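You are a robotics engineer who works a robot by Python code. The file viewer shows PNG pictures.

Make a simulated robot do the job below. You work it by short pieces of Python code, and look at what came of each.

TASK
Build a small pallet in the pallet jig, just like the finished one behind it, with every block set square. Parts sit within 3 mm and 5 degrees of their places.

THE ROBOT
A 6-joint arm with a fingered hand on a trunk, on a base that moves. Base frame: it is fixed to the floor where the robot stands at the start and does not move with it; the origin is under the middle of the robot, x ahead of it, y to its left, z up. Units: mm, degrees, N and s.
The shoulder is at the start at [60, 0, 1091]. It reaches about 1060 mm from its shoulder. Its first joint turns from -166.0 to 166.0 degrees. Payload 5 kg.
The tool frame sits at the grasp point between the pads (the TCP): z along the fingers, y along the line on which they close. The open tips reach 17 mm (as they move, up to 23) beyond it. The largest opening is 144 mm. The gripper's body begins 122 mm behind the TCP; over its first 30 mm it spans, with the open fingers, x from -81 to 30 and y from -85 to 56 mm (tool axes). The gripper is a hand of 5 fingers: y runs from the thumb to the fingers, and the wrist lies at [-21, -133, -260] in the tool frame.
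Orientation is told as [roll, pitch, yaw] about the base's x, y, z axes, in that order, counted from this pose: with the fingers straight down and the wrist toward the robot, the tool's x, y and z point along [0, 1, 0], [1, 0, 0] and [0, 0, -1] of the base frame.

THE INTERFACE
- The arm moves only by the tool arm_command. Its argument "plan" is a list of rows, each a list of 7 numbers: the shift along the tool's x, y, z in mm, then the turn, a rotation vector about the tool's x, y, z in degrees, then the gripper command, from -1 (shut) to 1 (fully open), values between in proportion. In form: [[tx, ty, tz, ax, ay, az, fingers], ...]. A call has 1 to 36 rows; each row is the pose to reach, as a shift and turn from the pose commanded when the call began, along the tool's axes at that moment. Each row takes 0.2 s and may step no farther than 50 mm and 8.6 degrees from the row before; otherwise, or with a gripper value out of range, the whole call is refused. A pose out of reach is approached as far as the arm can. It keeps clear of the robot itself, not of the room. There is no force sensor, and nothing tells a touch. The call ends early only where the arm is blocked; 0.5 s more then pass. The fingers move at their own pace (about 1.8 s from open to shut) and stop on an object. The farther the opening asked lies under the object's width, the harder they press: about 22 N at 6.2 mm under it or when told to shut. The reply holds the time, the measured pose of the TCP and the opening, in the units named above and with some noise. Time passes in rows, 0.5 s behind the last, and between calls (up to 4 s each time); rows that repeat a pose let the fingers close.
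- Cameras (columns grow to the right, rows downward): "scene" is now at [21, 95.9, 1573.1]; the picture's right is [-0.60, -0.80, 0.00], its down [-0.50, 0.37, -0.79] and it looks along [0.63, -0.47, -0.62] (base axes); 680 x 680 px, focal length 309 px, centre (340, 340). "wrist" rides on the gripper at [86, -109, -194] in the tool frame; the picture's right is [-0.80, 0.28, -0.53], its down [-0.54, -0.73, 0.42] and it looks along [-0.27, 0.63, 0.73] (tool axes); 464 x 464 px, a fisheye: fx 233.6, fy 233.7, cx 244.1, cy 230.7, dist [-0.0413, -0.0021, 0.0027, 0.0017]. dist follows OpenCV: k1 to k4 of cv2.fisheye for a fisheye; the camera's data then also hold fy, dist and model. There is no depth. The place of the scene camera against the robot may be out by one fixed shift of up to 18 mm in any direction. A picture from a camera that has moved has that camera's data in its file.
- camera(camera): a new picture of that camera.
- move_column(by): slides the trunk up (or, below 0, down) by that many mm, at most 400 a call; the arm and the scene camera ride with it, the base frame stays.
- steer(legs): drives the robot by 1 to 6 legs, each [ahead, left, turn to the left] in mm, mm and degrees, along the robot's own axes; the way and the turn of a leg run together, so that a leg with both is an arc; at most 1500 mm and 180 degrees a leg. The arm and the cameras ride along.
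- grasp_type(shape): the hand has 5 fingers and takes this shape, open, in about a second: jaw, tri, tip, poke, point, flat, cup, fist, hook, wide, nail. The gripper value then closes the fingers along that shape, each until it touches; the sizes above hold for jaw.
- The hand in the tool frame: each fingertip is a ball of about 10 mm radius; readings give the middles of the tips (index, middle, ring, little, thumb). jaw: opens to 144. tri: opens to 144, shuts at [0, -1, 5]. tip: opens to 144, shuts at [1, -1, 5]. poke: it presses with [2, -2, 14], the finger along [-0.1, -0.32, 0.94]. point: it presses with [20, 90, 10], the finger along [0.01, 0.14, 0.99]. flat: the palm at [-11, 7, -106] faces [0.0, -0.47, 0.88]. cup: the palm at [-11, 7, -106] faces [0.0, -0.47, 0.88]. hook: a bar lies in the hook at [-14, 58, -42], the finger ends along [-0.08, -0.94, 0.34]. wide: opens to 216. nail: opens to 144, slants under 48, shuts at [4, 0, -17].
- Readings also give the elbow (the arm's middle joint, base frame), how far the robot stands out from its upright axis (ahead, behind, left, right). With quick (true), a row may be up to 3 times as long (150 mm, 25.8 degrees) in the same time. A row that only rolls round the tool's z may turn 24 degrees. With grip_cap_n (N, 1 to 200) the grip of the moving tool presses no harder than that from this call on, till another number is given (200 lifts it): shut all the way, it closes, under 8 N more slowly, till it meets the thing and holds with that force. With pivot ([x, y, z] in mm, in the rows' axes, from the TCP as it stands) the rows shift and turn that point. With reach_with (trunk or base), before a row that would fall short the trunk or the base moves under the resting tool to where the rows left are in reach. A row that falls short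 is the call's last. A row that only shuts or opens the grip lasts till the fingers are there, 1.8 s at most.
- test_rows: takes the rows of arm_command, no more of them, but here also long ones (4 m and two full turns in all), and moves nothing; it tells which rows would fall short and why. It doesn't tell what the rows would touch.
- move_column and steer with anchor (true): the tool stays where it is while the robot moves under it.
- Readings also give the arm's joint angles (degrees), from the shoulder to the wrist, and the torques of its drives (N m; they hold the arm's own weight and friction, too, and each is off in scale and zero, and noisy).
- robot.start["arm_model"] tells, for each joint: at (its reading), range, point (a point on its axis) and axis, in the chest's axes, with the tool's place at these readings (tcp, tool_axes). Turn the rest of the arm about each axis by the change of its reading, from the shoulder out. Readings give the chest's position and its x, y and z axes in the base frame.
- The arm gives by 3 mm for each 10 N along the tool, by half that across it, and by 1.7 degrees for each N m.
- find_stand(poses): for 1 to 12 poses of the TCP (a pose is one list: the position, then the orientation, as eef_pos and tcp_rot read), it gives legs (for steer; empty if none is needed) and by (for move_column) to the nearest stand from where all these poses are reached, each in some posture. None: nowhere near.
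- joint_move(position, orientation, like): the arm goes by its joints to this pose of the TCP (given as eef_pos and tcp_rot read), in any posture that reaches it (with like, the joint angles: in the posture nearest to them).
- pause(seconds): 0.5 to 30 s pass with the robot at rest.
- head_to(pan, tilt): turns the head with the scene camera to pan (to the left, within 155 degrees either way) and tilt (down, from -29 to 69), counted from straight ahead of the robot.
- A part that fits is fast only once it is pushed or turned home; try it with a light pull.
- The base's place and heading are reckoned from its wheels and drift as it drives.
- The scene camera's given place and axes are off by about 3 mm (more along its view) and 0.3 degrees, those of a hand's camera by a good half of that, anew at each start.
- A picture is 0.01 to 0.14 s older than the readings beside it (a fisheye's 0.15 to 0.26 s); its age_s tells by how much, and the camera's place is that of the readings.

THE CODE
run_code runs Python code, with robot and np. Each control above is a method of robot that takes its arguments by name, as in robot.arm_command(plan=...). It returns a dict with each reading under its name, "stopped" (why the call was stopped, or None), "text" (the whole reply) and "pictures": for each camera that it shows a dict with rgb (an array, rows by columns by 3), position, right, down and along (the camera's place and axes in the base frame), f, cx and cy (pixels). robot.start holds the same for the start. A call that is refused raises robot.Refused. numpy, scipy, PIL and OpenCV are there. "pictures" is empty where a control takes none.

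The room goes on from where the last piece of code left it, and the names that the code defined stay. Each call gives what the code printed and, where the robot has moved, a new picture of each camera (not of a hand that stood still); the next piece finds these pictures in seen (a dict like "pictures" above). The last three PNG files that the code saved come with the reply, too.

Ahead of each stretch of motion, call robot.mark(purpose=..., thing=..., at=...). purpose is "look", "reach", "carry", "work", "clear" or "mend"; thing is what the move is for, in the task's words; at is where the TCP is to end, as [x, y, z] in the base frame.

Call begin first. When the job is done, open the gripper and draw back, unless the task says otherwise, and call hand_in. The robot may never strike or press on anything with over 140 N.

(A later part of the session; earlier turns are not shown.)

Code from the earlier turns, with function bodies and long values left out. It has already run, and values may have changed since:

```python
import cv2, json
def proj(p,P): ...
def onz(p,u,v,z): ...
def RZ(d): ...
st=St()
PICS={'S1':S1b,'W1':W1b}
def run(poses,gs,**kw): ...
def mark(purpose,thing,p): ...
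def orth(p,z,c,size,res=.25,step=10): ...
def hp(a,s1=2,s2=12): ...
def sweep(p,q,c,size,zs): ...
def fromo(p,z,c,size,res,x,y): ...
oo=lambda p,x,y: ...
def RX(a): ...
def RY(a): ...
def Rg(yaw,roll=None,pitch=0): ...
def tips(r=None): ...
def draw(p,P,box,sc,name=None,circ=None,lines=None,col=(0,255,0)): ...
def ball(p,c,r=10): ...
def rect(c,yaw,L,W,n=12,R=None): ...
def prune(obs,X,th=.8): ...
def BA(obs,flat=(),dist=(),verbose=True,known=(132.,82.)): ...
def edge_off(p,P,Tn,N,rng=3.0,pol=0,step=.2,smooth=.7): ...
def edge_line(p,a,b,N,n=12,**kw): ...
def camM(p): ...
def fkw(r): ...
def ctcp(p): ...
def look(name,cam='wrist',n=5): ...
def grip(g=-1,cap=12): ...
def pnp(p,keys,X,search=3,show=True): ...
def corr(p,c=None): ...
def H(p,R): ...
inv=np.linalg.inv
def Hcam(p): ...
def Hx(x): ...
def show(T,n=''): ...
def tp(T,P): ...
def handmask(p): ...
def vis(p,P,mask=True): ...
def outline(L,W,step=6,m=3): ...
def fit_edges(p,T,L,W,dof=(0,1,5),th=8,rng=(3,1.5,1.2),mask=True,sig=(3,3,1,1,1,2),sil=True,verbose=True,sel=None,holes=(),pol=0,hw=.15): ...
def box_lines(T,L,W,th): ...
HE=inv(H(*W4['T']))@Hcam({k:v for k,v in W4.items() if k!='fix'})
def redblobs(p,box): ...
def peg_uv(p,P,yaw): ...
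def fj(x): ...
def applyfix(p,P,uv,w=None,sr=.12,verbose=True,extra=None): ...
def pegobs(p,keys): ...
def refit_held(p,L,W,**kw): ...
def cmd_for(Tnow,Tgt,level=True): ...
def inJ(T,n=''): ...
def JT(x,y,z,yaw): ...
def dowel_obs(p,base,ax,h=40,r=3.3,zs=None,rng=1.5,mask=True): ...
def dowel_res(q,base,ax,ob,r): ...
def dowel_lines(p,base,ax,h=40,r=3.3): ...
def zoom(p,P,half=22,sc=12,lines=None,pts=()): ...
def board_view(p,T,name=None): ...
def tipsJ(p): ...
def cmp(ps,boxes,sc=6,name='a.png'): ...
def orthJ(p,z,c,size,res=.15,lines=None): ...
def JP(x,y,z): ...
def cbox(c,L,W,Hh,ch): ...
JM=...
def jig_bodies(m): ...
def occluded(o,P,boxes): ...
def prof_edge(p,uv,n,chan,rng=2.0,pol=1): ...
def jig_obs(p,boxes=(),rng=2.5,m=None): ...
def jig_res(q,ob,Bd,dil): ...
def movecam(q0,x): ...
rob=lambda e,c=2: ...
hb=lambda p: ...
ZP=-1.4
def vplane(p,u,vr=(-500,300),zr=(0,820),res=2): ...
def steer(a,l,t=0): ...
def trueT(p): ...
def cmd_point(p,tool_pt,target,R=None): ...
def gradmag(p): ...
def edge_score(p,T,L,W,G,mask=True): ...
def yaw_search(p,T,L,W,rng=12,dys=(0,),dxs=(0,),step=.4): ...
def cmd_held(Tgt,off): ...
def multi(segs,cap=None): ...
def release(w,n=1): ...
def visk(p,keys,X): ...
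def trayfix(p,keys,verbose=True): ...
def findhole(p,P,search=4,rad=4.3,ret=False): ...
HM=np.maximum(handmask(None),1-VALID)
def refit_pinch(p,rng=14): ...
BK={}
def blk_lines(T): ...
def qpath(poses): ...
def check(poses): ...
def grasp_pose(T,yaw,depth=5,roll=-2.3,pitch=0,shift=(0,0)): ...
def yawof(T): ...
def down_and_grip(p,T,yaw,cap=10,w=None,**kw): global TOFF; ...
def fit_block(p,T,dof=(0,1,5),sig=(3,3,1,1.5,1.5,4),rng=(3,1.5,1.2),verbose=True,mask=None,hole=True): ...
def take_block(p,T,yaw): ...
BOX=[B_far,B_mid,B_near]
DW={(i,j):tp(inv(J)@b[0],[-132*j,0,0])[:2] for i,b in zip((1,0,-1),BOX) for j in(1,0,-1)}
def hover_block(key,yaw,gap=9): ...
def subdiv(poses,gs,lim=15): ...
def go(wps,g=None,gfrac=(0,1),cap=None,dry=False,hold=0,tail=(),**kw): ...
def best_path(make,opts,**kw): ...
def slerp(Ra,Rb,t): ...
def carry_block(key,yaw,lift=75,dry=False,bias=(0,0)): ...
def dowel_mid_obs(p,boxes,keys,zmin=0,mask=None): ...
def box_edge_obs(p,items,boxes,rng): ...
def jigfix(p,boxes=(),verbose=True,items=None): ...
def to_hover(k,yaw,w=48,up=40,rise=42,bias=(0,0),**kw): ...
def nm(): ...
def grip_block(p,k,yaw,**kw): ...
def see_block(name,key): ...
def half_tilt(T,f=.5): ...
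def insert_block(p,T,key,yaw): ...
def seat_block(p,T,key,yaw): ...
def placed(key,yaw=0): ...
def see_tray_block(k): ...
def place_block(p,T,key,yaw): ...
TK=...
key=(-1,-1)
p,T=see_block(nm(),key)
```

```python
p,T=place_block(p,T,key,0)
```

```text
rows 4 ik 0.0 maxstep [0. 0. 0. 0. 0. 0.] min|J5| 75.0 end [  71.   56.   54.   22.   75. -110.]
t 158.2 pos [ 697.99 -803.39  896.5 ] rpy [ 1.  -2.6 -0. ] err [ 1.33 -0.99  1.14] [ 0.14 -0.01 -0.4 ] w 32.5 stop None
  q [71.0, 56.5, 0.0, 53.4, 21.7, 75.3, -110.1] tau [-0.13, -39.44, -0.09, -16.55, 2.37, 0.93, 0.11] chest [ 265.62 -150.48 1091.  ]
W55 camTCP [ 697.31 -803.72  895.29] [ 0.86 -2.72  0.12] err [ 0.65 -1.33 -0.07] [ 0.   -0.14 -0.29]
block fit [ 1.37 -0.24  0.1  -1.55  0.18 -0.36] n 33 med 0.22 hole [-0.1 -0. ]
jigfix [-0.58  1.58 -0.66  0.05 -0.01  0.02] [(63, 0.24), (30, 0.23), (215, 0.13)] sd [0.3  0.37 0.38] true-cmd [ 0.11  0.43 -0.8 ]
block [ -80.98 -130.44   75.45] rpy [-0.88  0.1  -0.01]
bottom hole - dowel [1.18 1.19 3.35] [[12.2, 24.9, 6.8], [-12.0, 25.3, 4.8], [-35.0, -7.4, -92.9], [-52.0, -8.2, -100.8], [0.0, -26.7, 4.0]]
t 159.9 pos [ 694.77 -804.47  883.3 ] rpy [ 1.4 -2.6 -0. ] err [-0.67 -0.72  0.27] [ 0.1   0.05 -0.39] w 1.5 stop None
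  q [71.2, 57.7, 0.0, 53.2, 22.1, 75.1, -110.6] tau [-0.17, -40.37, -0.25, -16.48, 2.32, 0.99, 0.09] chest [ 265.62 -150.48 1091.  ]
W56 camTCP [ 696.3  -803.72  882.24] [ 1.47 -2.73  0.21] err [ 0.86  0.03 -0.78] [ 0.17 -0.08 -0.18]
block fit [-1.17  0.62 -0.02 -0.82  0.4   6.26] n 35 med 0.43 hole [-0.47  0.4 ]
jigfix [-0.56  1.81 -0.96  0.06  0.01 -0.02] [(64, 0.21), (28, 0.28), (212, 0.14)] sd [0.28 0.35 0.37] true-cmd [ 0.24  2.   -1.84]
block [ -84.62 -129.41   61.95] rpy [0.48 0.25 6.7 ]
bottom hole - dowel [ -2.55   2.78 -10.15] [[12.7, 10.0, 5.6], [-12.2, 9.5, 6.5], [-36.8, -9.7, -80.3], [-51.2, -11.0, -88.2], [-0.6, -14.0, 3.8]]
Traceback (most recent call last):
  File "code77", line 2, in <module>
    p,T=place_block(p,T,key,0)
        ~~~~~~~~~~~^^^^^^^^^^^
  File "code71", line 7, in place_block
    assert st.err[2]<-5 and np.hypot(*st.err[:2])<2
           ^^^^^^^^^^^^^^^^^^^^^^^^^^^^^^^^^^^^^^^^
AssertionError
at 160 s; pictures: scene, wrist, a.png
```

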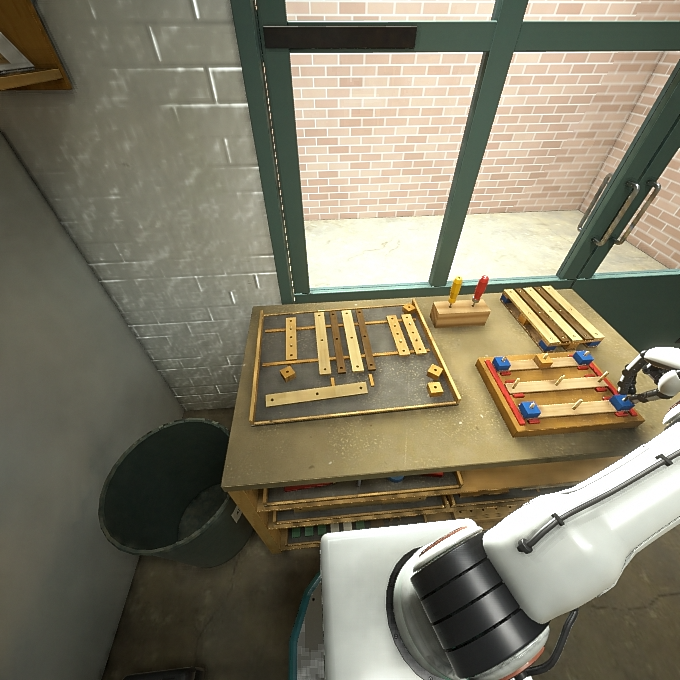

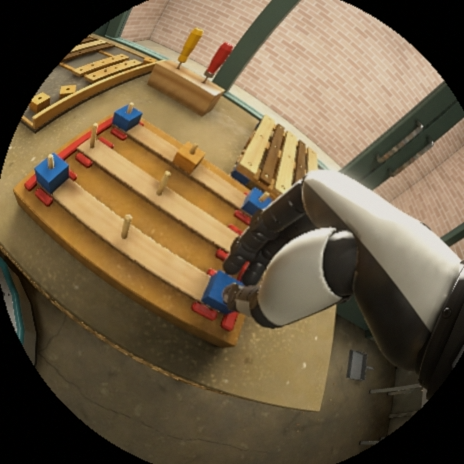

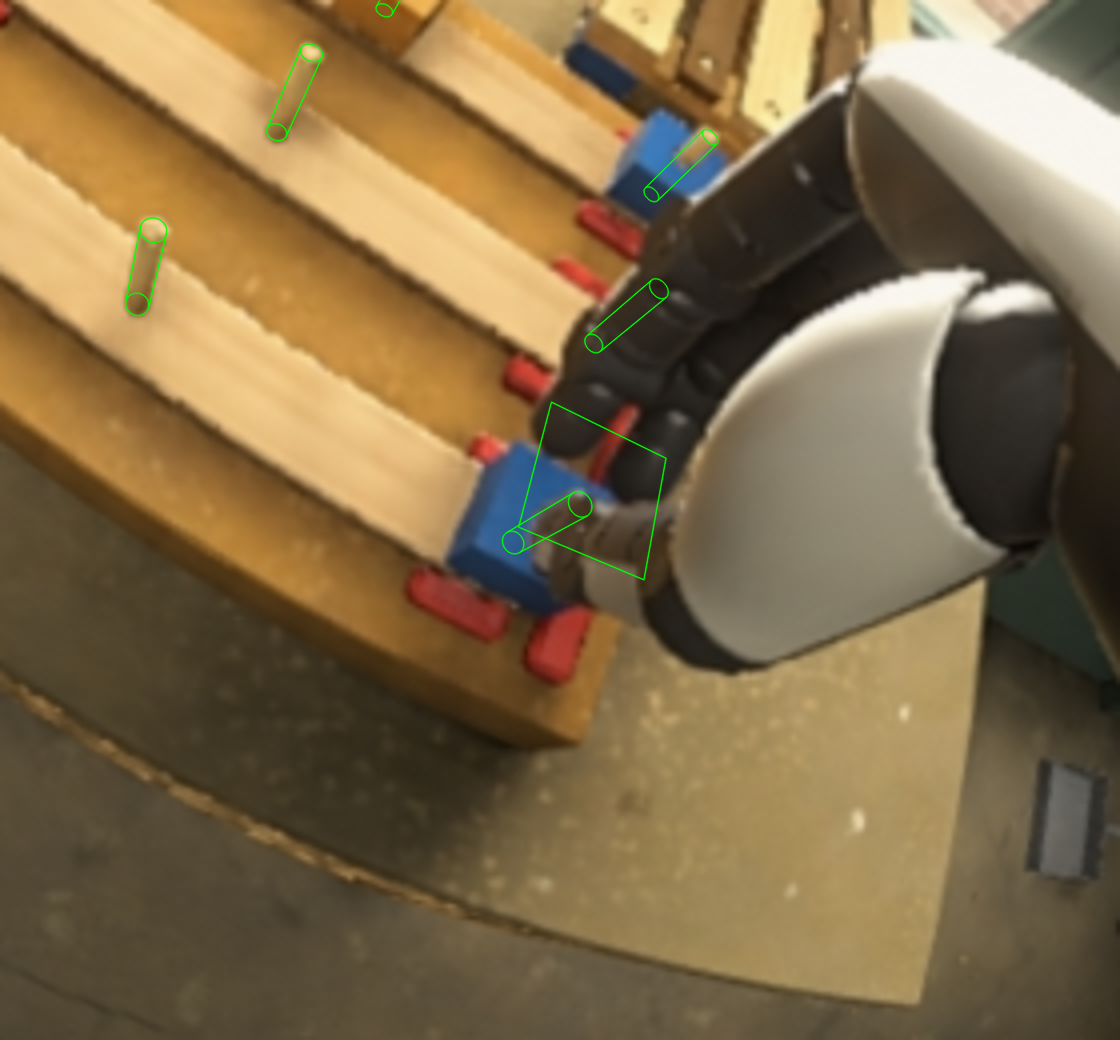

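```python
import inspect
p=look(nm());Ts=JT(*DW[key],ZP+31.5,0)
jigfix(p,BOX+[(Ts,36,36,24)],items=BOX)
T=fit_block(p,Ts,dof=(0,1,2,5),sig=(1,1,1,1,1,6),hole=False);inJ(T,'slipped')
draw(p,[],(170,220,310,360),6,'a.png',lines=blk_lines(T)[:2])
from PIL import Image
Image.fromarray(np.uint8(p['rgb'])).resize((928,928),Image.LANCZOS).save('b.png')
s=look('S_now','scene');Image.fromarray(np.uint8(s['rgb'])).resize((1360,1360),Image.LANCZOS).save('c.png')
print(tipsJ(p))
```

```text
W57 camTCP [ 696.3  -803.72  882.24] [ 1.47 -2.73  0.21] err [ 0.86  0.03 -0.78] [ 0.17 -0.08 -0.18]
jigfix [-0.56  1.82 -0.89  0.05  0.02 -0.02] [(64, 0.2), (28, 0.29), (209, 0.15)] sd [0.29 0.35 0.37] true-cmd [ 0.23  1.98 -1.76]
block fit [ 0.6  -0.27  0.04  0.    0.    0.63] n 38 med 0.22 hole [ 0.07 -0.03]
slipped [ -81.6  -132.27   30.14] rpy [0.   0.   0.63]
[[ -73.2  -115.81   56.78]
 [ -73.16 -140.68   55.2 ]
 [ -96.99 -129.61   57.09]]
at 160 s; pictures: a.png, b.png, c.png
```

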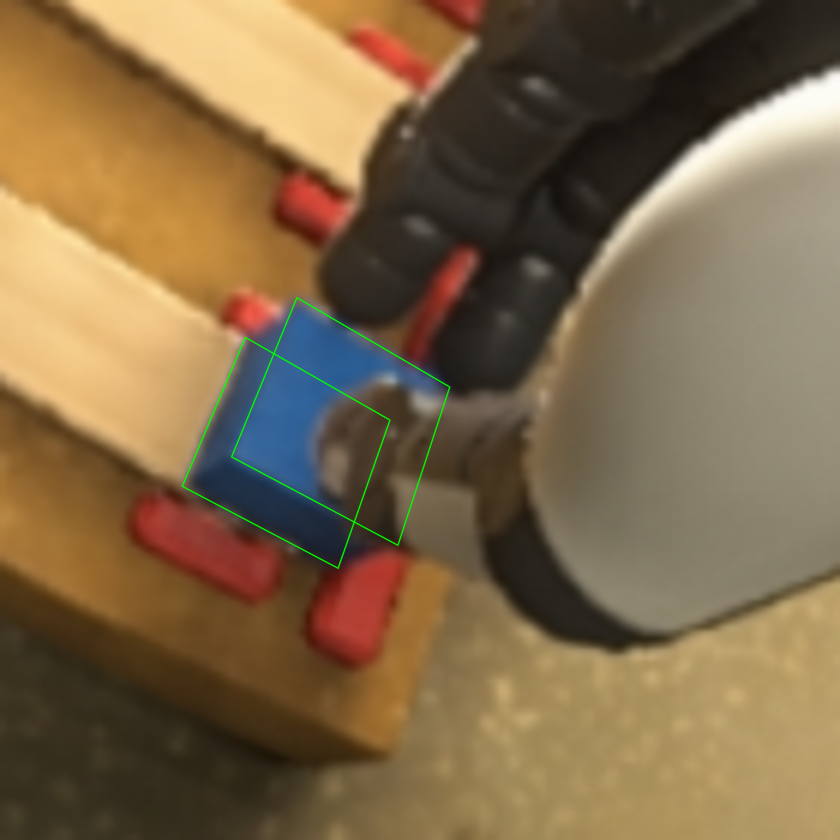

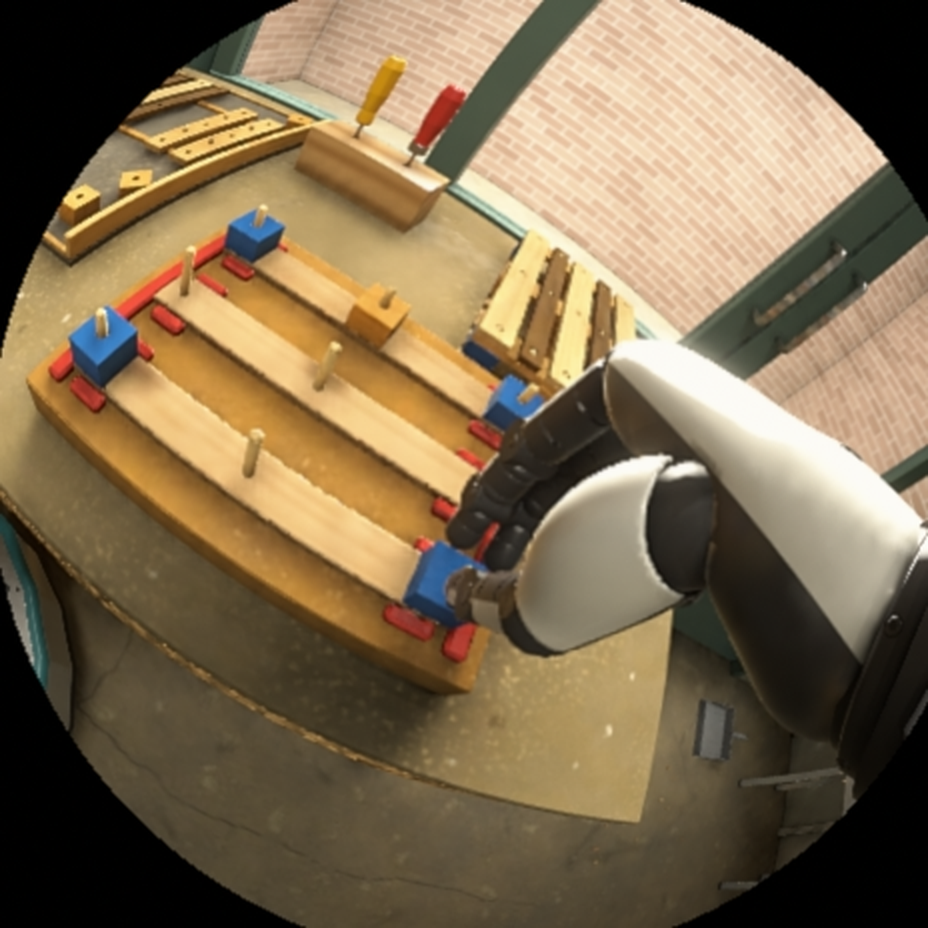

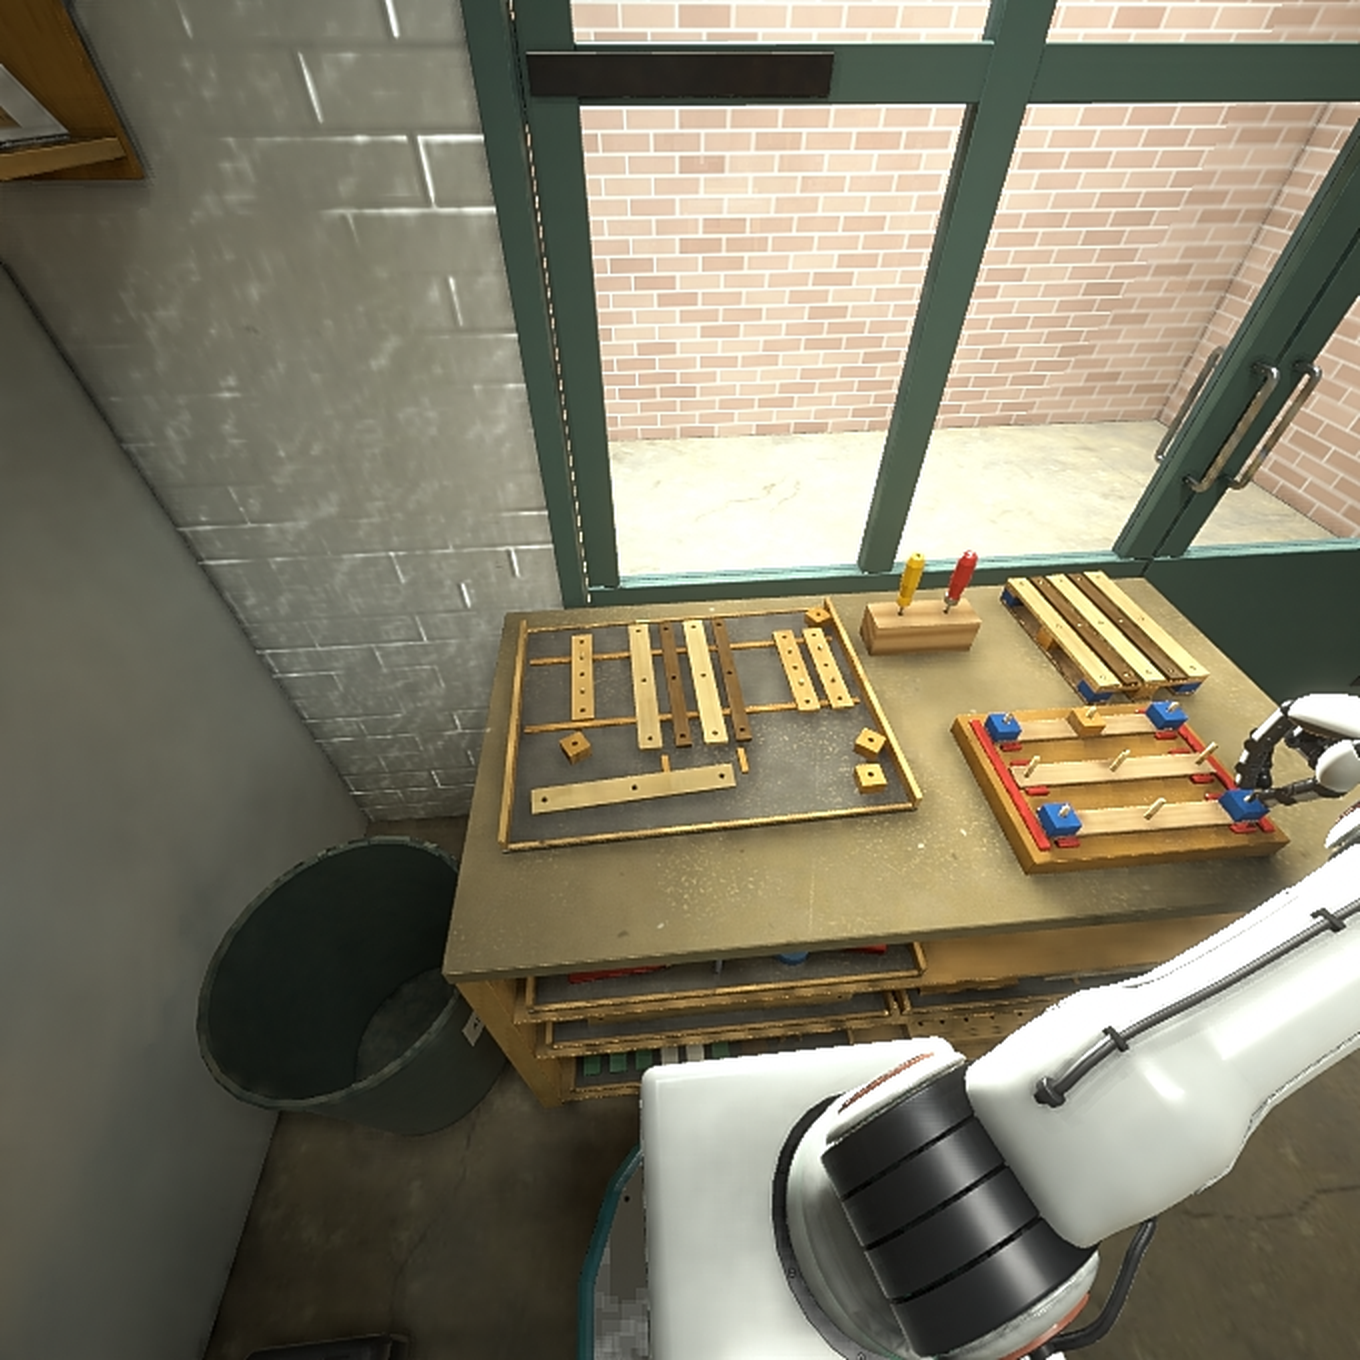

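```python
placed(key)
print(np.array(st.r['fingertips']))
p=PICS['W57'];Tt=Hcam(p)@inv(HE);ft=np.array(st.r['fingertips'])
L=[]
for i,sg in((0,1),(1,1),(4,-1)):
    L.append(tp(Tt,[ft[i],ft[i]+np.array([0,sg*25,-25])]))
draw(p,[tp(Tt,f) for f in ft],(190,200,330,340),6,'a.png',lines=L)
# pictures which saw p4 from close
best=[]
for n,q in PICS.items():
    if 'T' in q and 'fix' in q:
        for k in('p4','p5'):
            d=np.linalg.norm(q['position']-BK[k][:3,3])
            if vis(q,BK[k][:3,3][None],True)[0]:best.append((k,round(d),n))
print(sorted(best))
```

```text
[[ 12.7  10.    5.6]
 [-12.2   9.5   6.5]
 [-36.8  -9.7 -80.3]
 [-51.2 -11.  -88.2]
 [ -0.6 -14.    3.8]]
[('p4', 193, 'W4'), ('p4', 243, 'W53'), ('p4', 274, 'W52'), ('p4', 281, 'W26'), ('p4', 284, 'W38'), ('p4', 300, 'W11'), ('p4', 309, 'W37'), ('p4', 314, 'W36'), ('p4', 322, 'W35'), ('p4', 349, 'W9'), ('p4', 352, 'W7'), ('p4', 353, 'W6'), ('p4', 353, 'W8'), ('p4', 359, 'W51'), ('p4', 372, 'W5'), ('p4', 383, 'W50'), ('p4', 387, 'W10'), ('p4', 390, 'W18'), ('p4', 390, 'W49'), ('p4', 391, 'W45'), ('p4', 392, 'W19'), ('p4', 396, 'W48'), ('p4', 397, 'W17'), ('p4', 403, 'W16'), ('p4', 411, 'W44'), ('p4', 419, 'W43'), ('p4', 421, 'W42'), ('p4', 432, 'W25'), ('p4', 433, 'W24'), ('p4', 435, 'W23'), ('p4', 550, 'W56'), ('p4', 550, 'W57'), ('p4', 554, 'W55'), ('p4', 555, 'W54'), ('p5', 319, 'W34'), ('p5', 326, 'W4'), ('p5', 501, 'W53'), ('p5', 511, 'W38'), ('p5', 514, 'W52'), ('p5', 521, 'W11'), ('p5', 526, 'W37'), ('p5', 528, 'W36'), ('p5', 530, 'W35'), ('p5', 554, 'W9'), ('p5', 557, 'W7'), ('p5', 558, 'W6'), ('p5', 558, 'W8'), ('p5', 559, 'W51'), ('p5', 567, 'W5'), ('p5', 574, 'W50'), ('p5', 579, 'W10'), ('p5', 579, 'W49'), ('p5', 584, 'W48'), ('p5', 617, 'W16'), ('p5', 632, 'W18'), ('p5', 633, 'W19'), ('p5',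 636, 'W17'), ('p5', 660, 'W45'), ('p5', 672, 'W44'), ('p5', 677, 'W43'), ('p5', 678, 'W42'), ('p5', 691, 'W23'), ('p5', 694, 'W25'), ('p5', 695, 'W24'), ('p5', 769, 'W56'), ('p5', 769, 'W57'), ('p5', 771, 'W54'), ('p5', 771, 'W55')]
at 160 s; pictures: a.png
```

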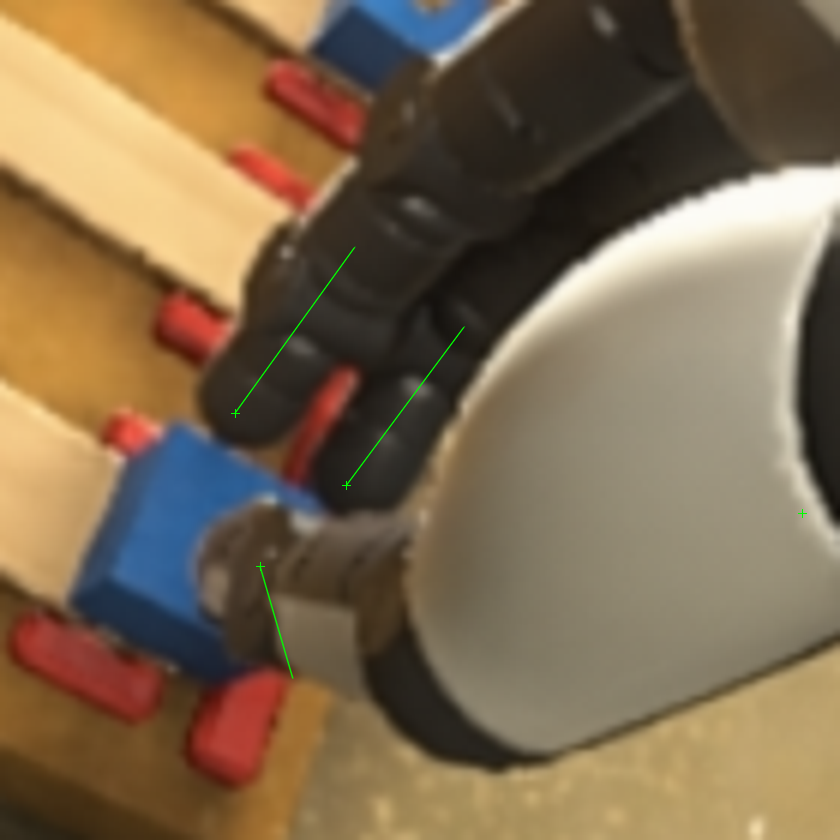

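```python
s=PICS['S_now'];qs=corr(s);Tt=Hcam(p)@inv(HE)
uv=proj(qs,tp(Tt,ft[[0,1,4]]));print(uv)
im=np.array(Image.fromarray(s['rgb']).crop((600,340,680,420)).resize((960,960),Image.BICUBIC))
for x in uv: cv2.drawMarker(im,tuple(np.round((x-[600,340]+.5)*12-.5).astype(int).tolist()),(0,255,0),cv2.MARKER_CROSS,10,1)
Image.fromarray((255*(im/255.)**.7).astype(np.uint8)).save('a.png')
im=draw(p,[tp(Tt,f) for f in ft],(200,190,360,350),6);Image.fromarray((255*(im/255.)**.6).astype(np.uint8)).save('b.png')
q=PICS['W53'];Tq=Hcam(q)@inv(HE);im=draw(q,[tp(Tq,f) for f in np.array(q['r']['fingertips'])],(200,190,360,350),6);Image.fromarray((255*(im/255.)**.6).astype(np.uint8)).save('c.png');print(q['r']['fingertips'])
```

```text
[[621.75 392.21]
 [630.05 391.87]
 [633.38 399.23]]
[[12.1, 26.2, 6.2], [-12.0, 25.3, 4.8], [-35.6, -10.0, -80.9], [-51.1, -12.2, -90.4], [-0.4, -27.9, 4.4]]
at 160 s; pictures: a.png, b.png, c.png
```

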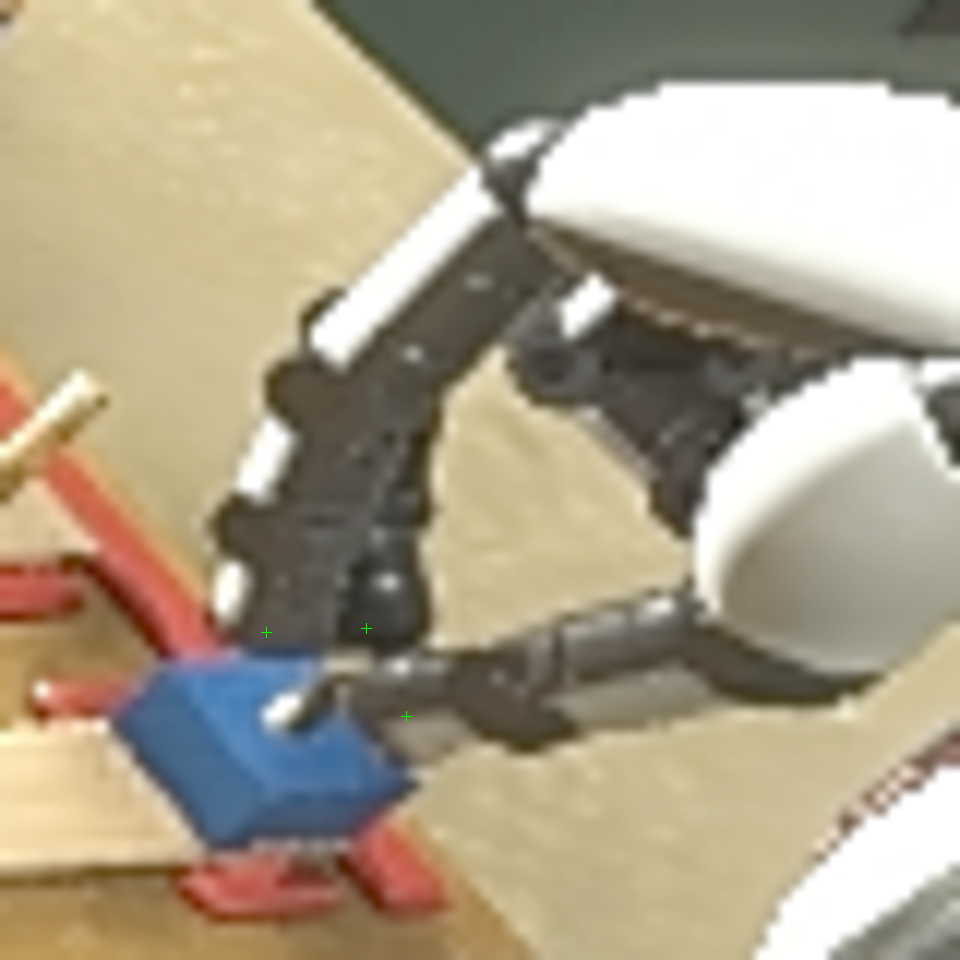

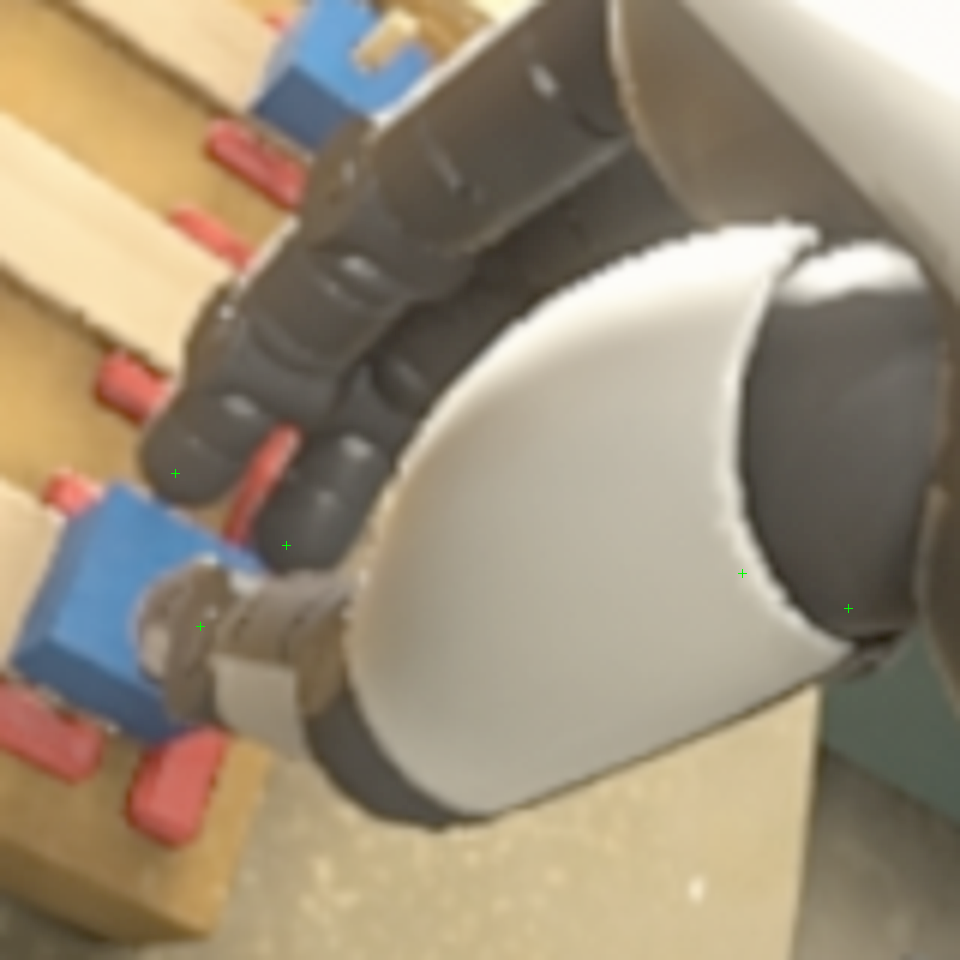

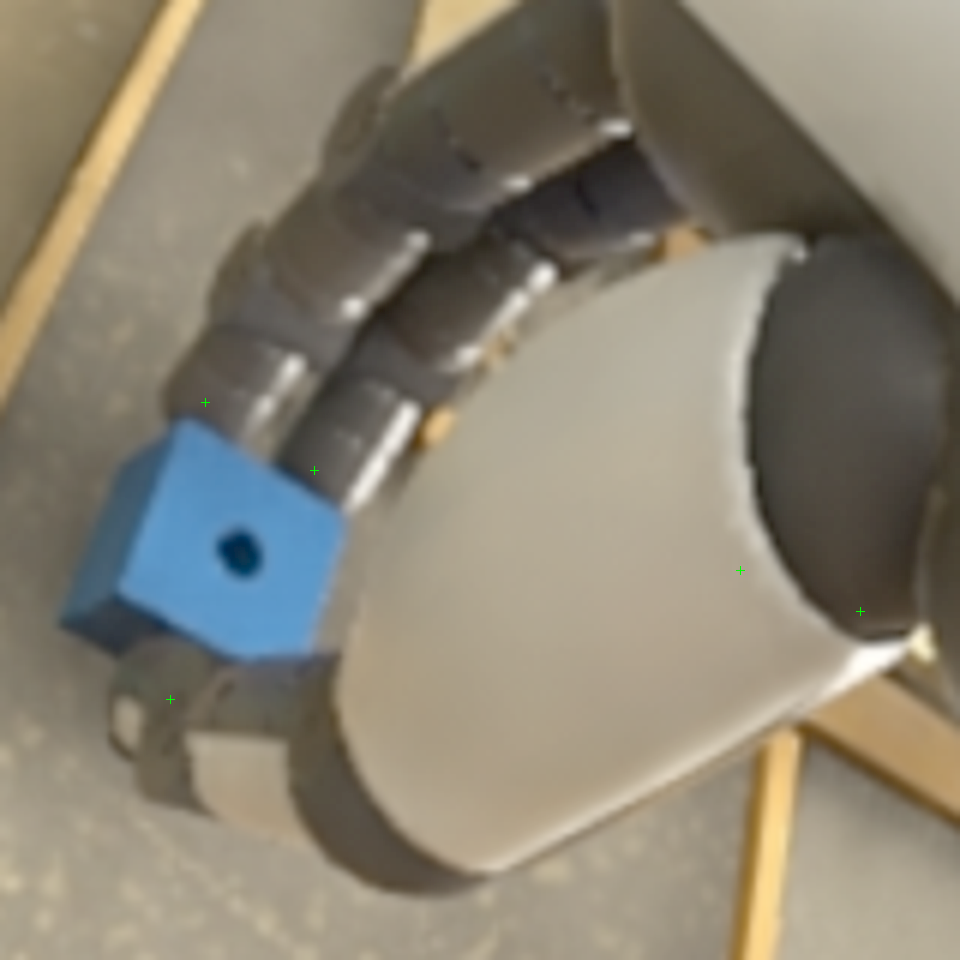

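```python
def ray_(q,uv):
    P=onz(q,uv[0],uv[1],q['position'][2]-100);d=P-q['position'];return q['position'],d/np.linalg.norm(d)
def tri2(rs):
    A=sum(np.eye(3)-np.outer(d,d) for o,d in rs);b=sum((np.eye(3)-np.outer(d,d))@o for o,d in rs);P=np.linalg.solve(A,b)
    return P,[round(float(np.linalg.norm(np.cross(P-o,d))),1) for o,d in rs]
W=lambda x,y:((x+.5)/6-.5+200,(y+.5)/6-.5+190)
S_=lambda x,y:((x+5+.5)/12-.5+600,(y+20+.5)/12-.5+340)
for n,w_,s_ in[('thumb IP',(225,635),(505,685)),('thumb MCP',(400,715),(750,640)),('index tip',(190,460),(265,610)),('index DIP',(245,350),(275,525)),('index PIP',(375,190),(325,385)),('mid tip',(305,520),(380,600))]:
    P,e=tri2([ray_(corr(p),W(*w_)),ray_(qs,S_(*s_))]);print(n,tp(inv(Tt),P),e)
q=PICS['W4'];Image.fromarray(orth(q,813,(870,-335),(160,160),.2)).save('a.png')
q=PICS['W34'];Image.fromarray(orth(q,813,(1190,-335),(160,160),.2)).save('b.png')
```

```text
thumb IP [  6.52 -26.14 -22.43] [0.6, 0.6]
thumb MCP [  0.34 -42.92 -63.69] [0.4, 0.4]
index tip [11.68 11.48  4.56] [1.5, 1.5]
index DIP [ 18.08  21.03 -16.91] [2.2, 2.2]
index PIP [ 20.91  34.59 -50.53] [2.2, 2.2]
mid tip [-9.6   8.88 -1.57] [2.0, 2.0]
at 160 s; pictures: a.png, b.png
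```

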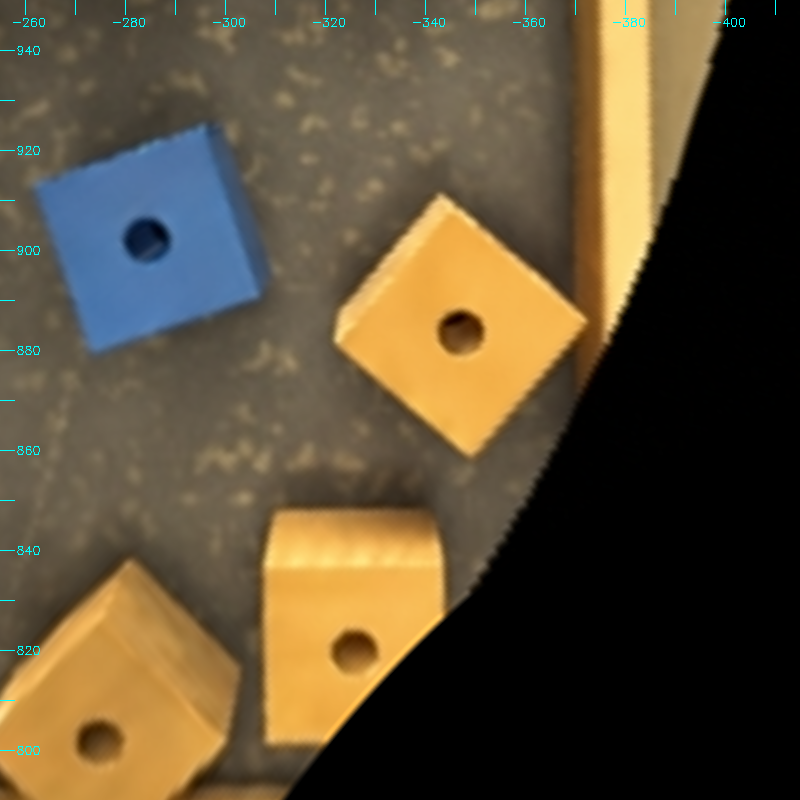

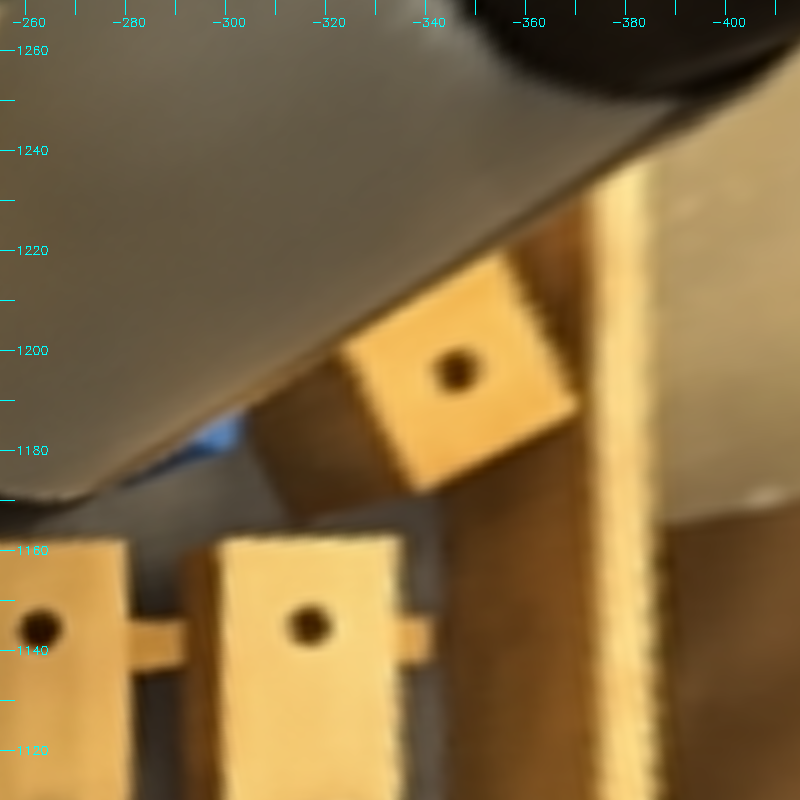

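```python
st.thing='plain block';k='p4'
r=to_hover(k,25,w=50,rise=36,shift=(-2.8,3.8),depth=6)
p=see_tray_block(k)
Image.fromarray(orth(p,813,(880,-335),(160,160),.2)).save('b.png')
print(r['fingertips'])
```

```text
rows 17 ik 0.0 maxstep [4. 5. 9. 3. 4. 1.] min|J5| 43.0 end [  32.   30.  107.   51.   43. -118.]
t 164.1 pos [ 885.54 -346.75  855.1 ] rpy [ 0.2 -2.4 24.9] err [2.34 1.03 3.33] [ 0.22 -0.01 -0.09] w 47.6 stop None
  q [31.8, 29.4, 0.0, 107.1, 50.7, 43.5, -117.7] tau [0.17, -28.42, -0.23, -14.12, 1.39, 1.19, 0.1] chest [ 267.34 -148.92 1090.5 ]
W58 camTCP [ 886.7  -346.4   853.69] [ 0.23 -2.46 24.81] err [3.5  1.37 1.91] [ 0.27 -0.05 -0.18]
fix [ 0.38  2.09  0.32 -0.01  0.03  0.02] res px [0.09 0.09 0.24 0.04 0.2  0.04 0.1  0.14 0.09 0.07 0.13 0.25 0.37 0.07]
['C2n', 'D3r', 'D3m', 'D1n', 'K1n', 'D2n', 'D1m', 'K1m', 'D2m', 'D1f', 'K1f', 'D2f', 'p3', 'p1'] true-cmd [3.8  3.47 2.15]
block fit [-0.3  -0.03  0.    0.    0.    0.19] n 38 med 0.17 hole [-0.01 -0.  ]
p4 [ 883.56 -346.79  813.  ] rpy [  0.     0.   -40.13]
[[11.9, 35.0, 5.4], [-12.3, 35.2, 6.5], [-34.8, -9.9, -78.3], [-51.2, -11.0, -88.2], [0.5, -36.0, 4.8]]
at 164 s; pictures: scene, wrist, a.png, b.png
```

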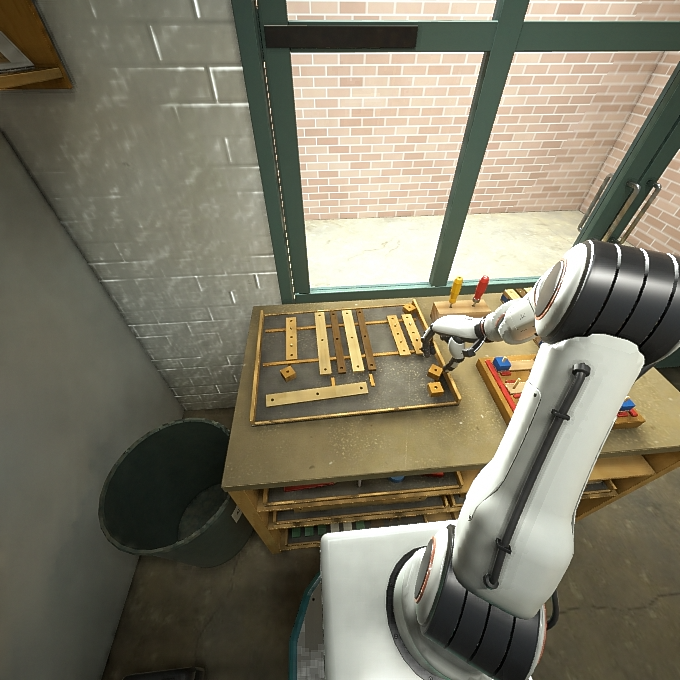

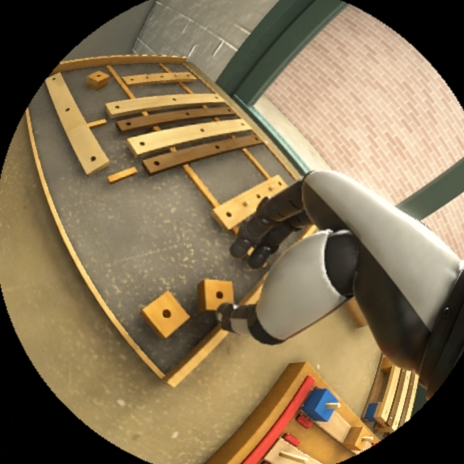

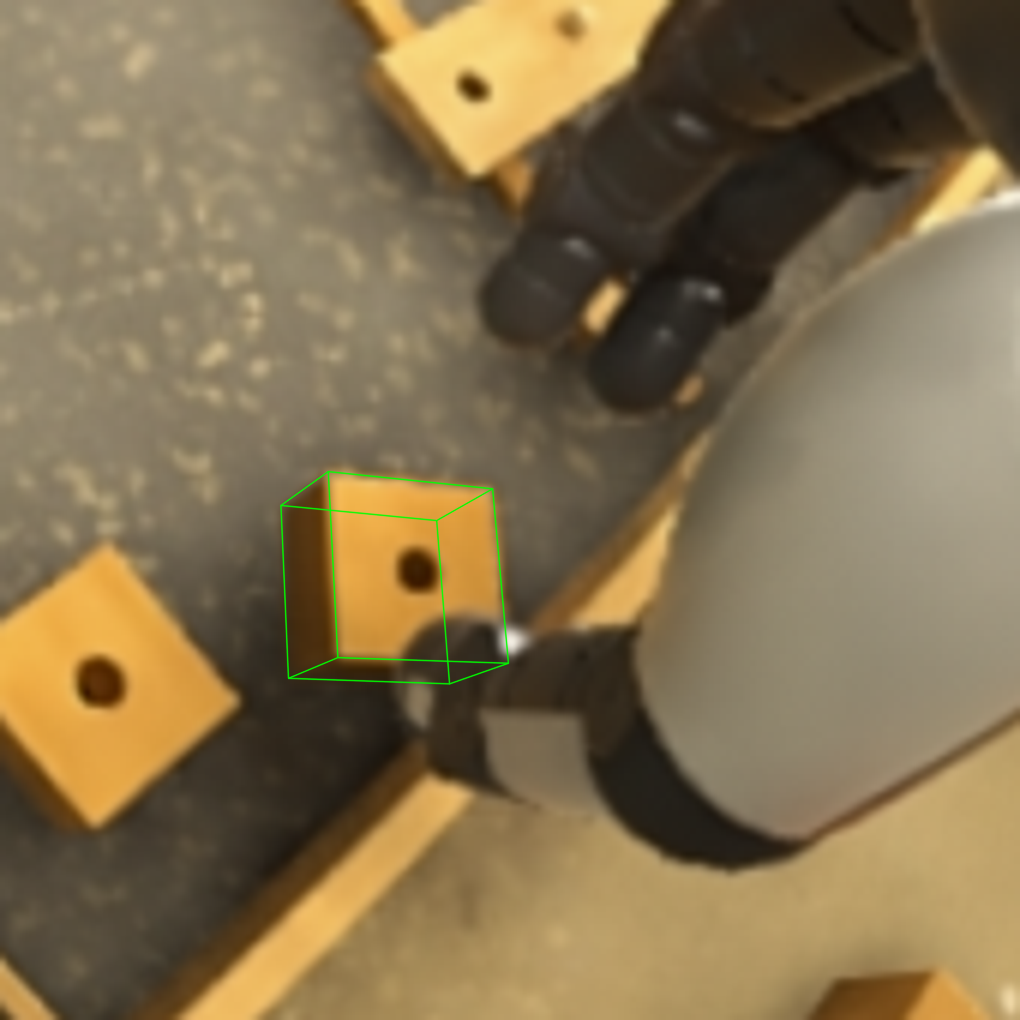

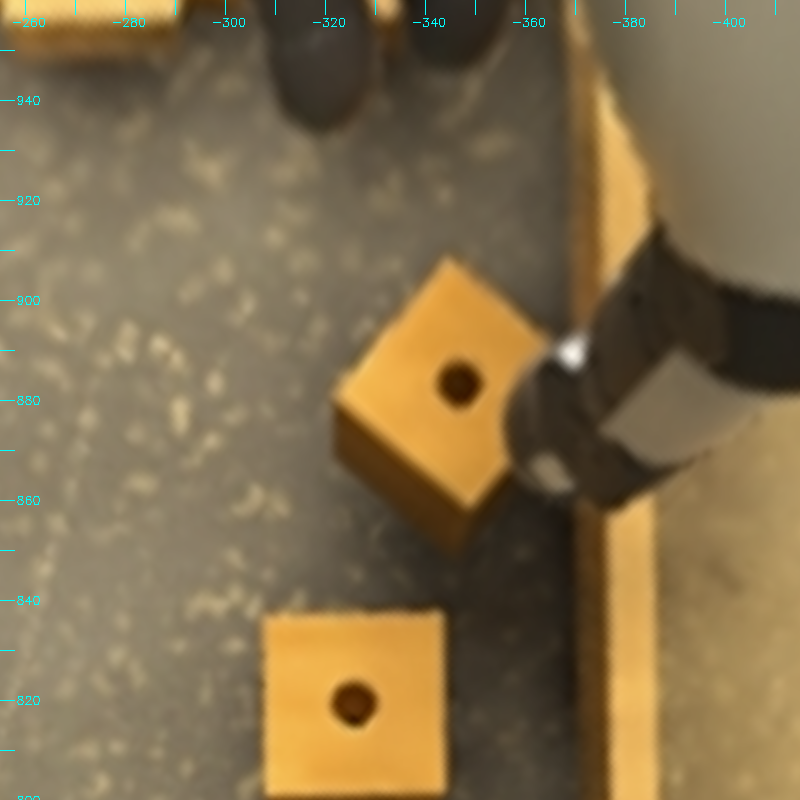

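```python
C=BK[k][:3,3];n_=RZ(49.9)@[1,0,0];t_=RZ(49.9)@[0,1,0]
th=C-30.3*n_+10.8*t_+[0,0,-8]
pe,Re=cmd_point(p,[.3,-35.8,4.6],th);d=RZ(48)@[1,0,0]
mark('work','plain block',pe+21*d)
ps=[(np.r_[pe[:2],z],Re) for z in(st.p[2]-9,st.p[2]-23,pe[2]+9,pe[2]+2)]+[(pe+s*d,Re) for s in(0,4,10,16,21,21,21)]
assert check(ps);r=run(ps,[st.g]*len(ps))
TK.remove('p4')
p=look(nm());trayfix(p,TK);Q=findhole(p,C+[14,8,0],10,ret=True);print(Q)
Image.fromarray(orth(p,813,(890,-335),(140,140),.2)).save('b.png');print(tp(trueT(p),np.array(r['fingertips'])[[0,1,4]]))
```

```text
rows 11 ik 0.0 maxstep [1. 2. 0. 2. 1. 2.] min|J5| 40.0 end [  30.   35.  106.   58.   40. -123.]
t 166.4 pos [ 900.41 -337.53  808.8 ] rpy [ 0.2 -2.3 24.9] err [ 2.   -1.42 -0.08] [ 0.18  0.08 -0.09] w 49.4 stop None
  q [30.1, 35.2, 0.0, 105.6, 57.6, 40.0, -122.6] tau [0.39, -30.31, -0.15, -12.5, 1.53, 1.26, 0.08] chest [ 267.34 -148.92 1090.5 ]
W59 camTCP [ 899.58 -337.23  810.04] [ 0.18 -2.4  24.77] err [ 1.17 -1.12  1.16] [ 0.2  -0.02 -0.22]
fix [ 1.68  1.56 -1.67  0.02  0.09  0.05] res px [0.16 0.02 0.3  0.15 0.15 0.03 0.11 0.17 0.06 0.11 0.41 0.12 0.52 0.13]
['C2n', 'D3r', 'D3m', 'D1n', 'K1n', 'D2n', 'D1m', 'K1m', 'D2m', 'D1f', 'K1f', 'D2f', 'p3', 'p1'] true-cmd [ 2.59  0.62 -0.73]
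(array([ 894.79, -336.71,  813.  ]), np.float32(0.6742072), np.float32(9.742778))
[[ 927.93 -309.91  804.23]
 [ 938.31 -331.76  803.04]
 [ 868.36 -351.11  801.87]]
at 166 s; pictures: scene, wrist, b.png
```

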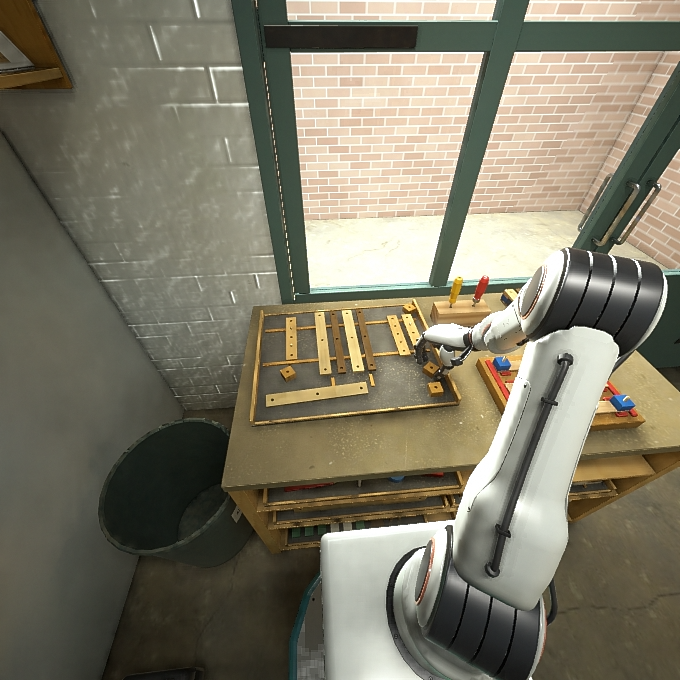

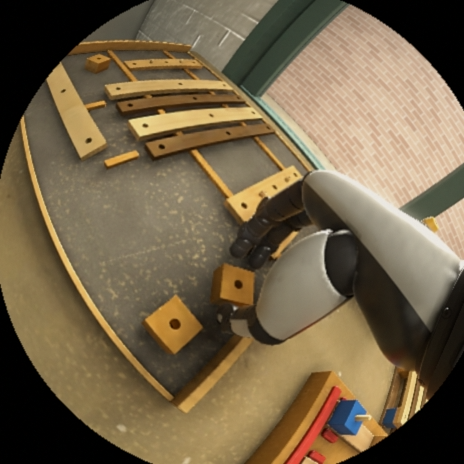

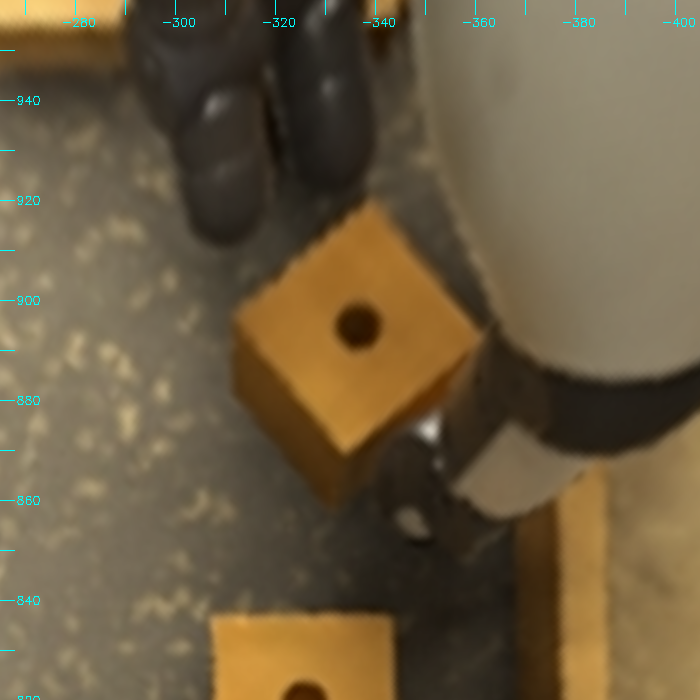

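```python
print(JM)
T=H([894.8,-336.7,813],RZ(38.7));T=fit_block(p,T,mask=HM);show(T,'p4');BK['p4']=T
y=yawof(T);TOFF=trueT(p)[:3,3]-p['cmd'][0]
pe,Re=grasp_pose(T,y,depth=6.5,shift=(.5,2));mark('reach','plain block',pe);print(pe-st.p)
r=go([(pe,Re)],vmax=8,ease=False,tail=[(None,-1)],cap=12)
print(r['fingertips']);q=look(nm());trayfix(q,TK);T=take_block(q,T,y);st.held0=st.held.copy()
draw(q,[],(190,230,290,330),6,'b.png',lines=blk_lines(T));
```

```text
{'a1': np.float64(24.540894582455085), 'a2': np.float64(57.46851907479764), 'pv': np.float64(125.08304333411627), 'pw': np.float64(10.282407379598837), 'pl': np.float64(30.850024177724706), 'ph': np.float64(3.540476810994799), 'ch': np.float64(1.550246935820216), 'rv': np.float64(158.95460127281368), 'rw': np.float64(14.890212398141006), 'rl': np.float64(229.27047845124392), 'rh': np.float64(3.8638370840565264), 'rc': np.float64(2.115209618976038), 'PL': 245.0, 'PW': 345.0, 'dv': np.float64(-0.26210389018758184), 'dil': np.float64(0.3054484082806537)}
block fit [-0.04  0.04  0.    0.    0.    0.27] n 24 med 0.18 hole [-0.03  0.01]
p4 [ 894.75 -336.69  813.  ] rpy [ 0.    0.   38.97]
[-4.62  0.76  3.37]
rows 3 ik 0.0 maxstep [1. 2. 3. 6. 6. 3.] min|J5| 40.0 end [  32.   38.  100.   45.   52. -129.]
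t 168.7 pos [ 895.26 -337.1   811.2 ] rpy [ 0.  -2.3 38.7] err [ 1.47 -1.76 -1.05] [-0.    0.   -0.27] w 31.1 stop None
  q [31.4, 38.1, 0.0, 99.9, 45.3, 51.6, -129.1] tau [0.6, -31.59, 0.18, -12.69, 1.79, 1.29, 0.12] chest [ 267.43 -148.89 1090.4 ]
[[13.1, 22.8, 5.9], [-11.7, 24.5, 5.3], [-34.7, -10.2, -83.8], [-50.4, -10.3, -93.3], [0.0, -28.2, 4.7]]
W60 camTCP [ 895.76 -335.17  811.58] [-0.01 -2.39 38.6 ] err [ 1.97  0.18 -0.67] [ 0.05 -0.07 -0.37]
fix [-0.38 -1.23 -0.43 -0.04  0.03 -0.05] res px [0.09 0.12 0.24 0.1  0.15 0.07 0.13 0.08 0.12 0.16 0.13 0.24 1.42 0.2 ]
['D3r', 'D3m', 'D3l', 'D1n', 'K1n', 'D2n', 'D1m', 'K1m', 'D2m', 'D1f', 'K1f', 'D2f', 'p3', 'p1'] true-cmd [ 1.5  -1.33 -1.16]
block fit [ 0.76 -0.31  0.    0.    0.    1.31] n 37 med 0.17 hole [ 0.01 -0.02]
block [ 895.53 -336.46  813.  ] rpy [ 0.    0.   40.28]
in tool [ 0.02  0.4  -1.9 ] rpy [-179.91   -2.34   88.26]
at 169 s; pictures: scene, wrist, b.png
```

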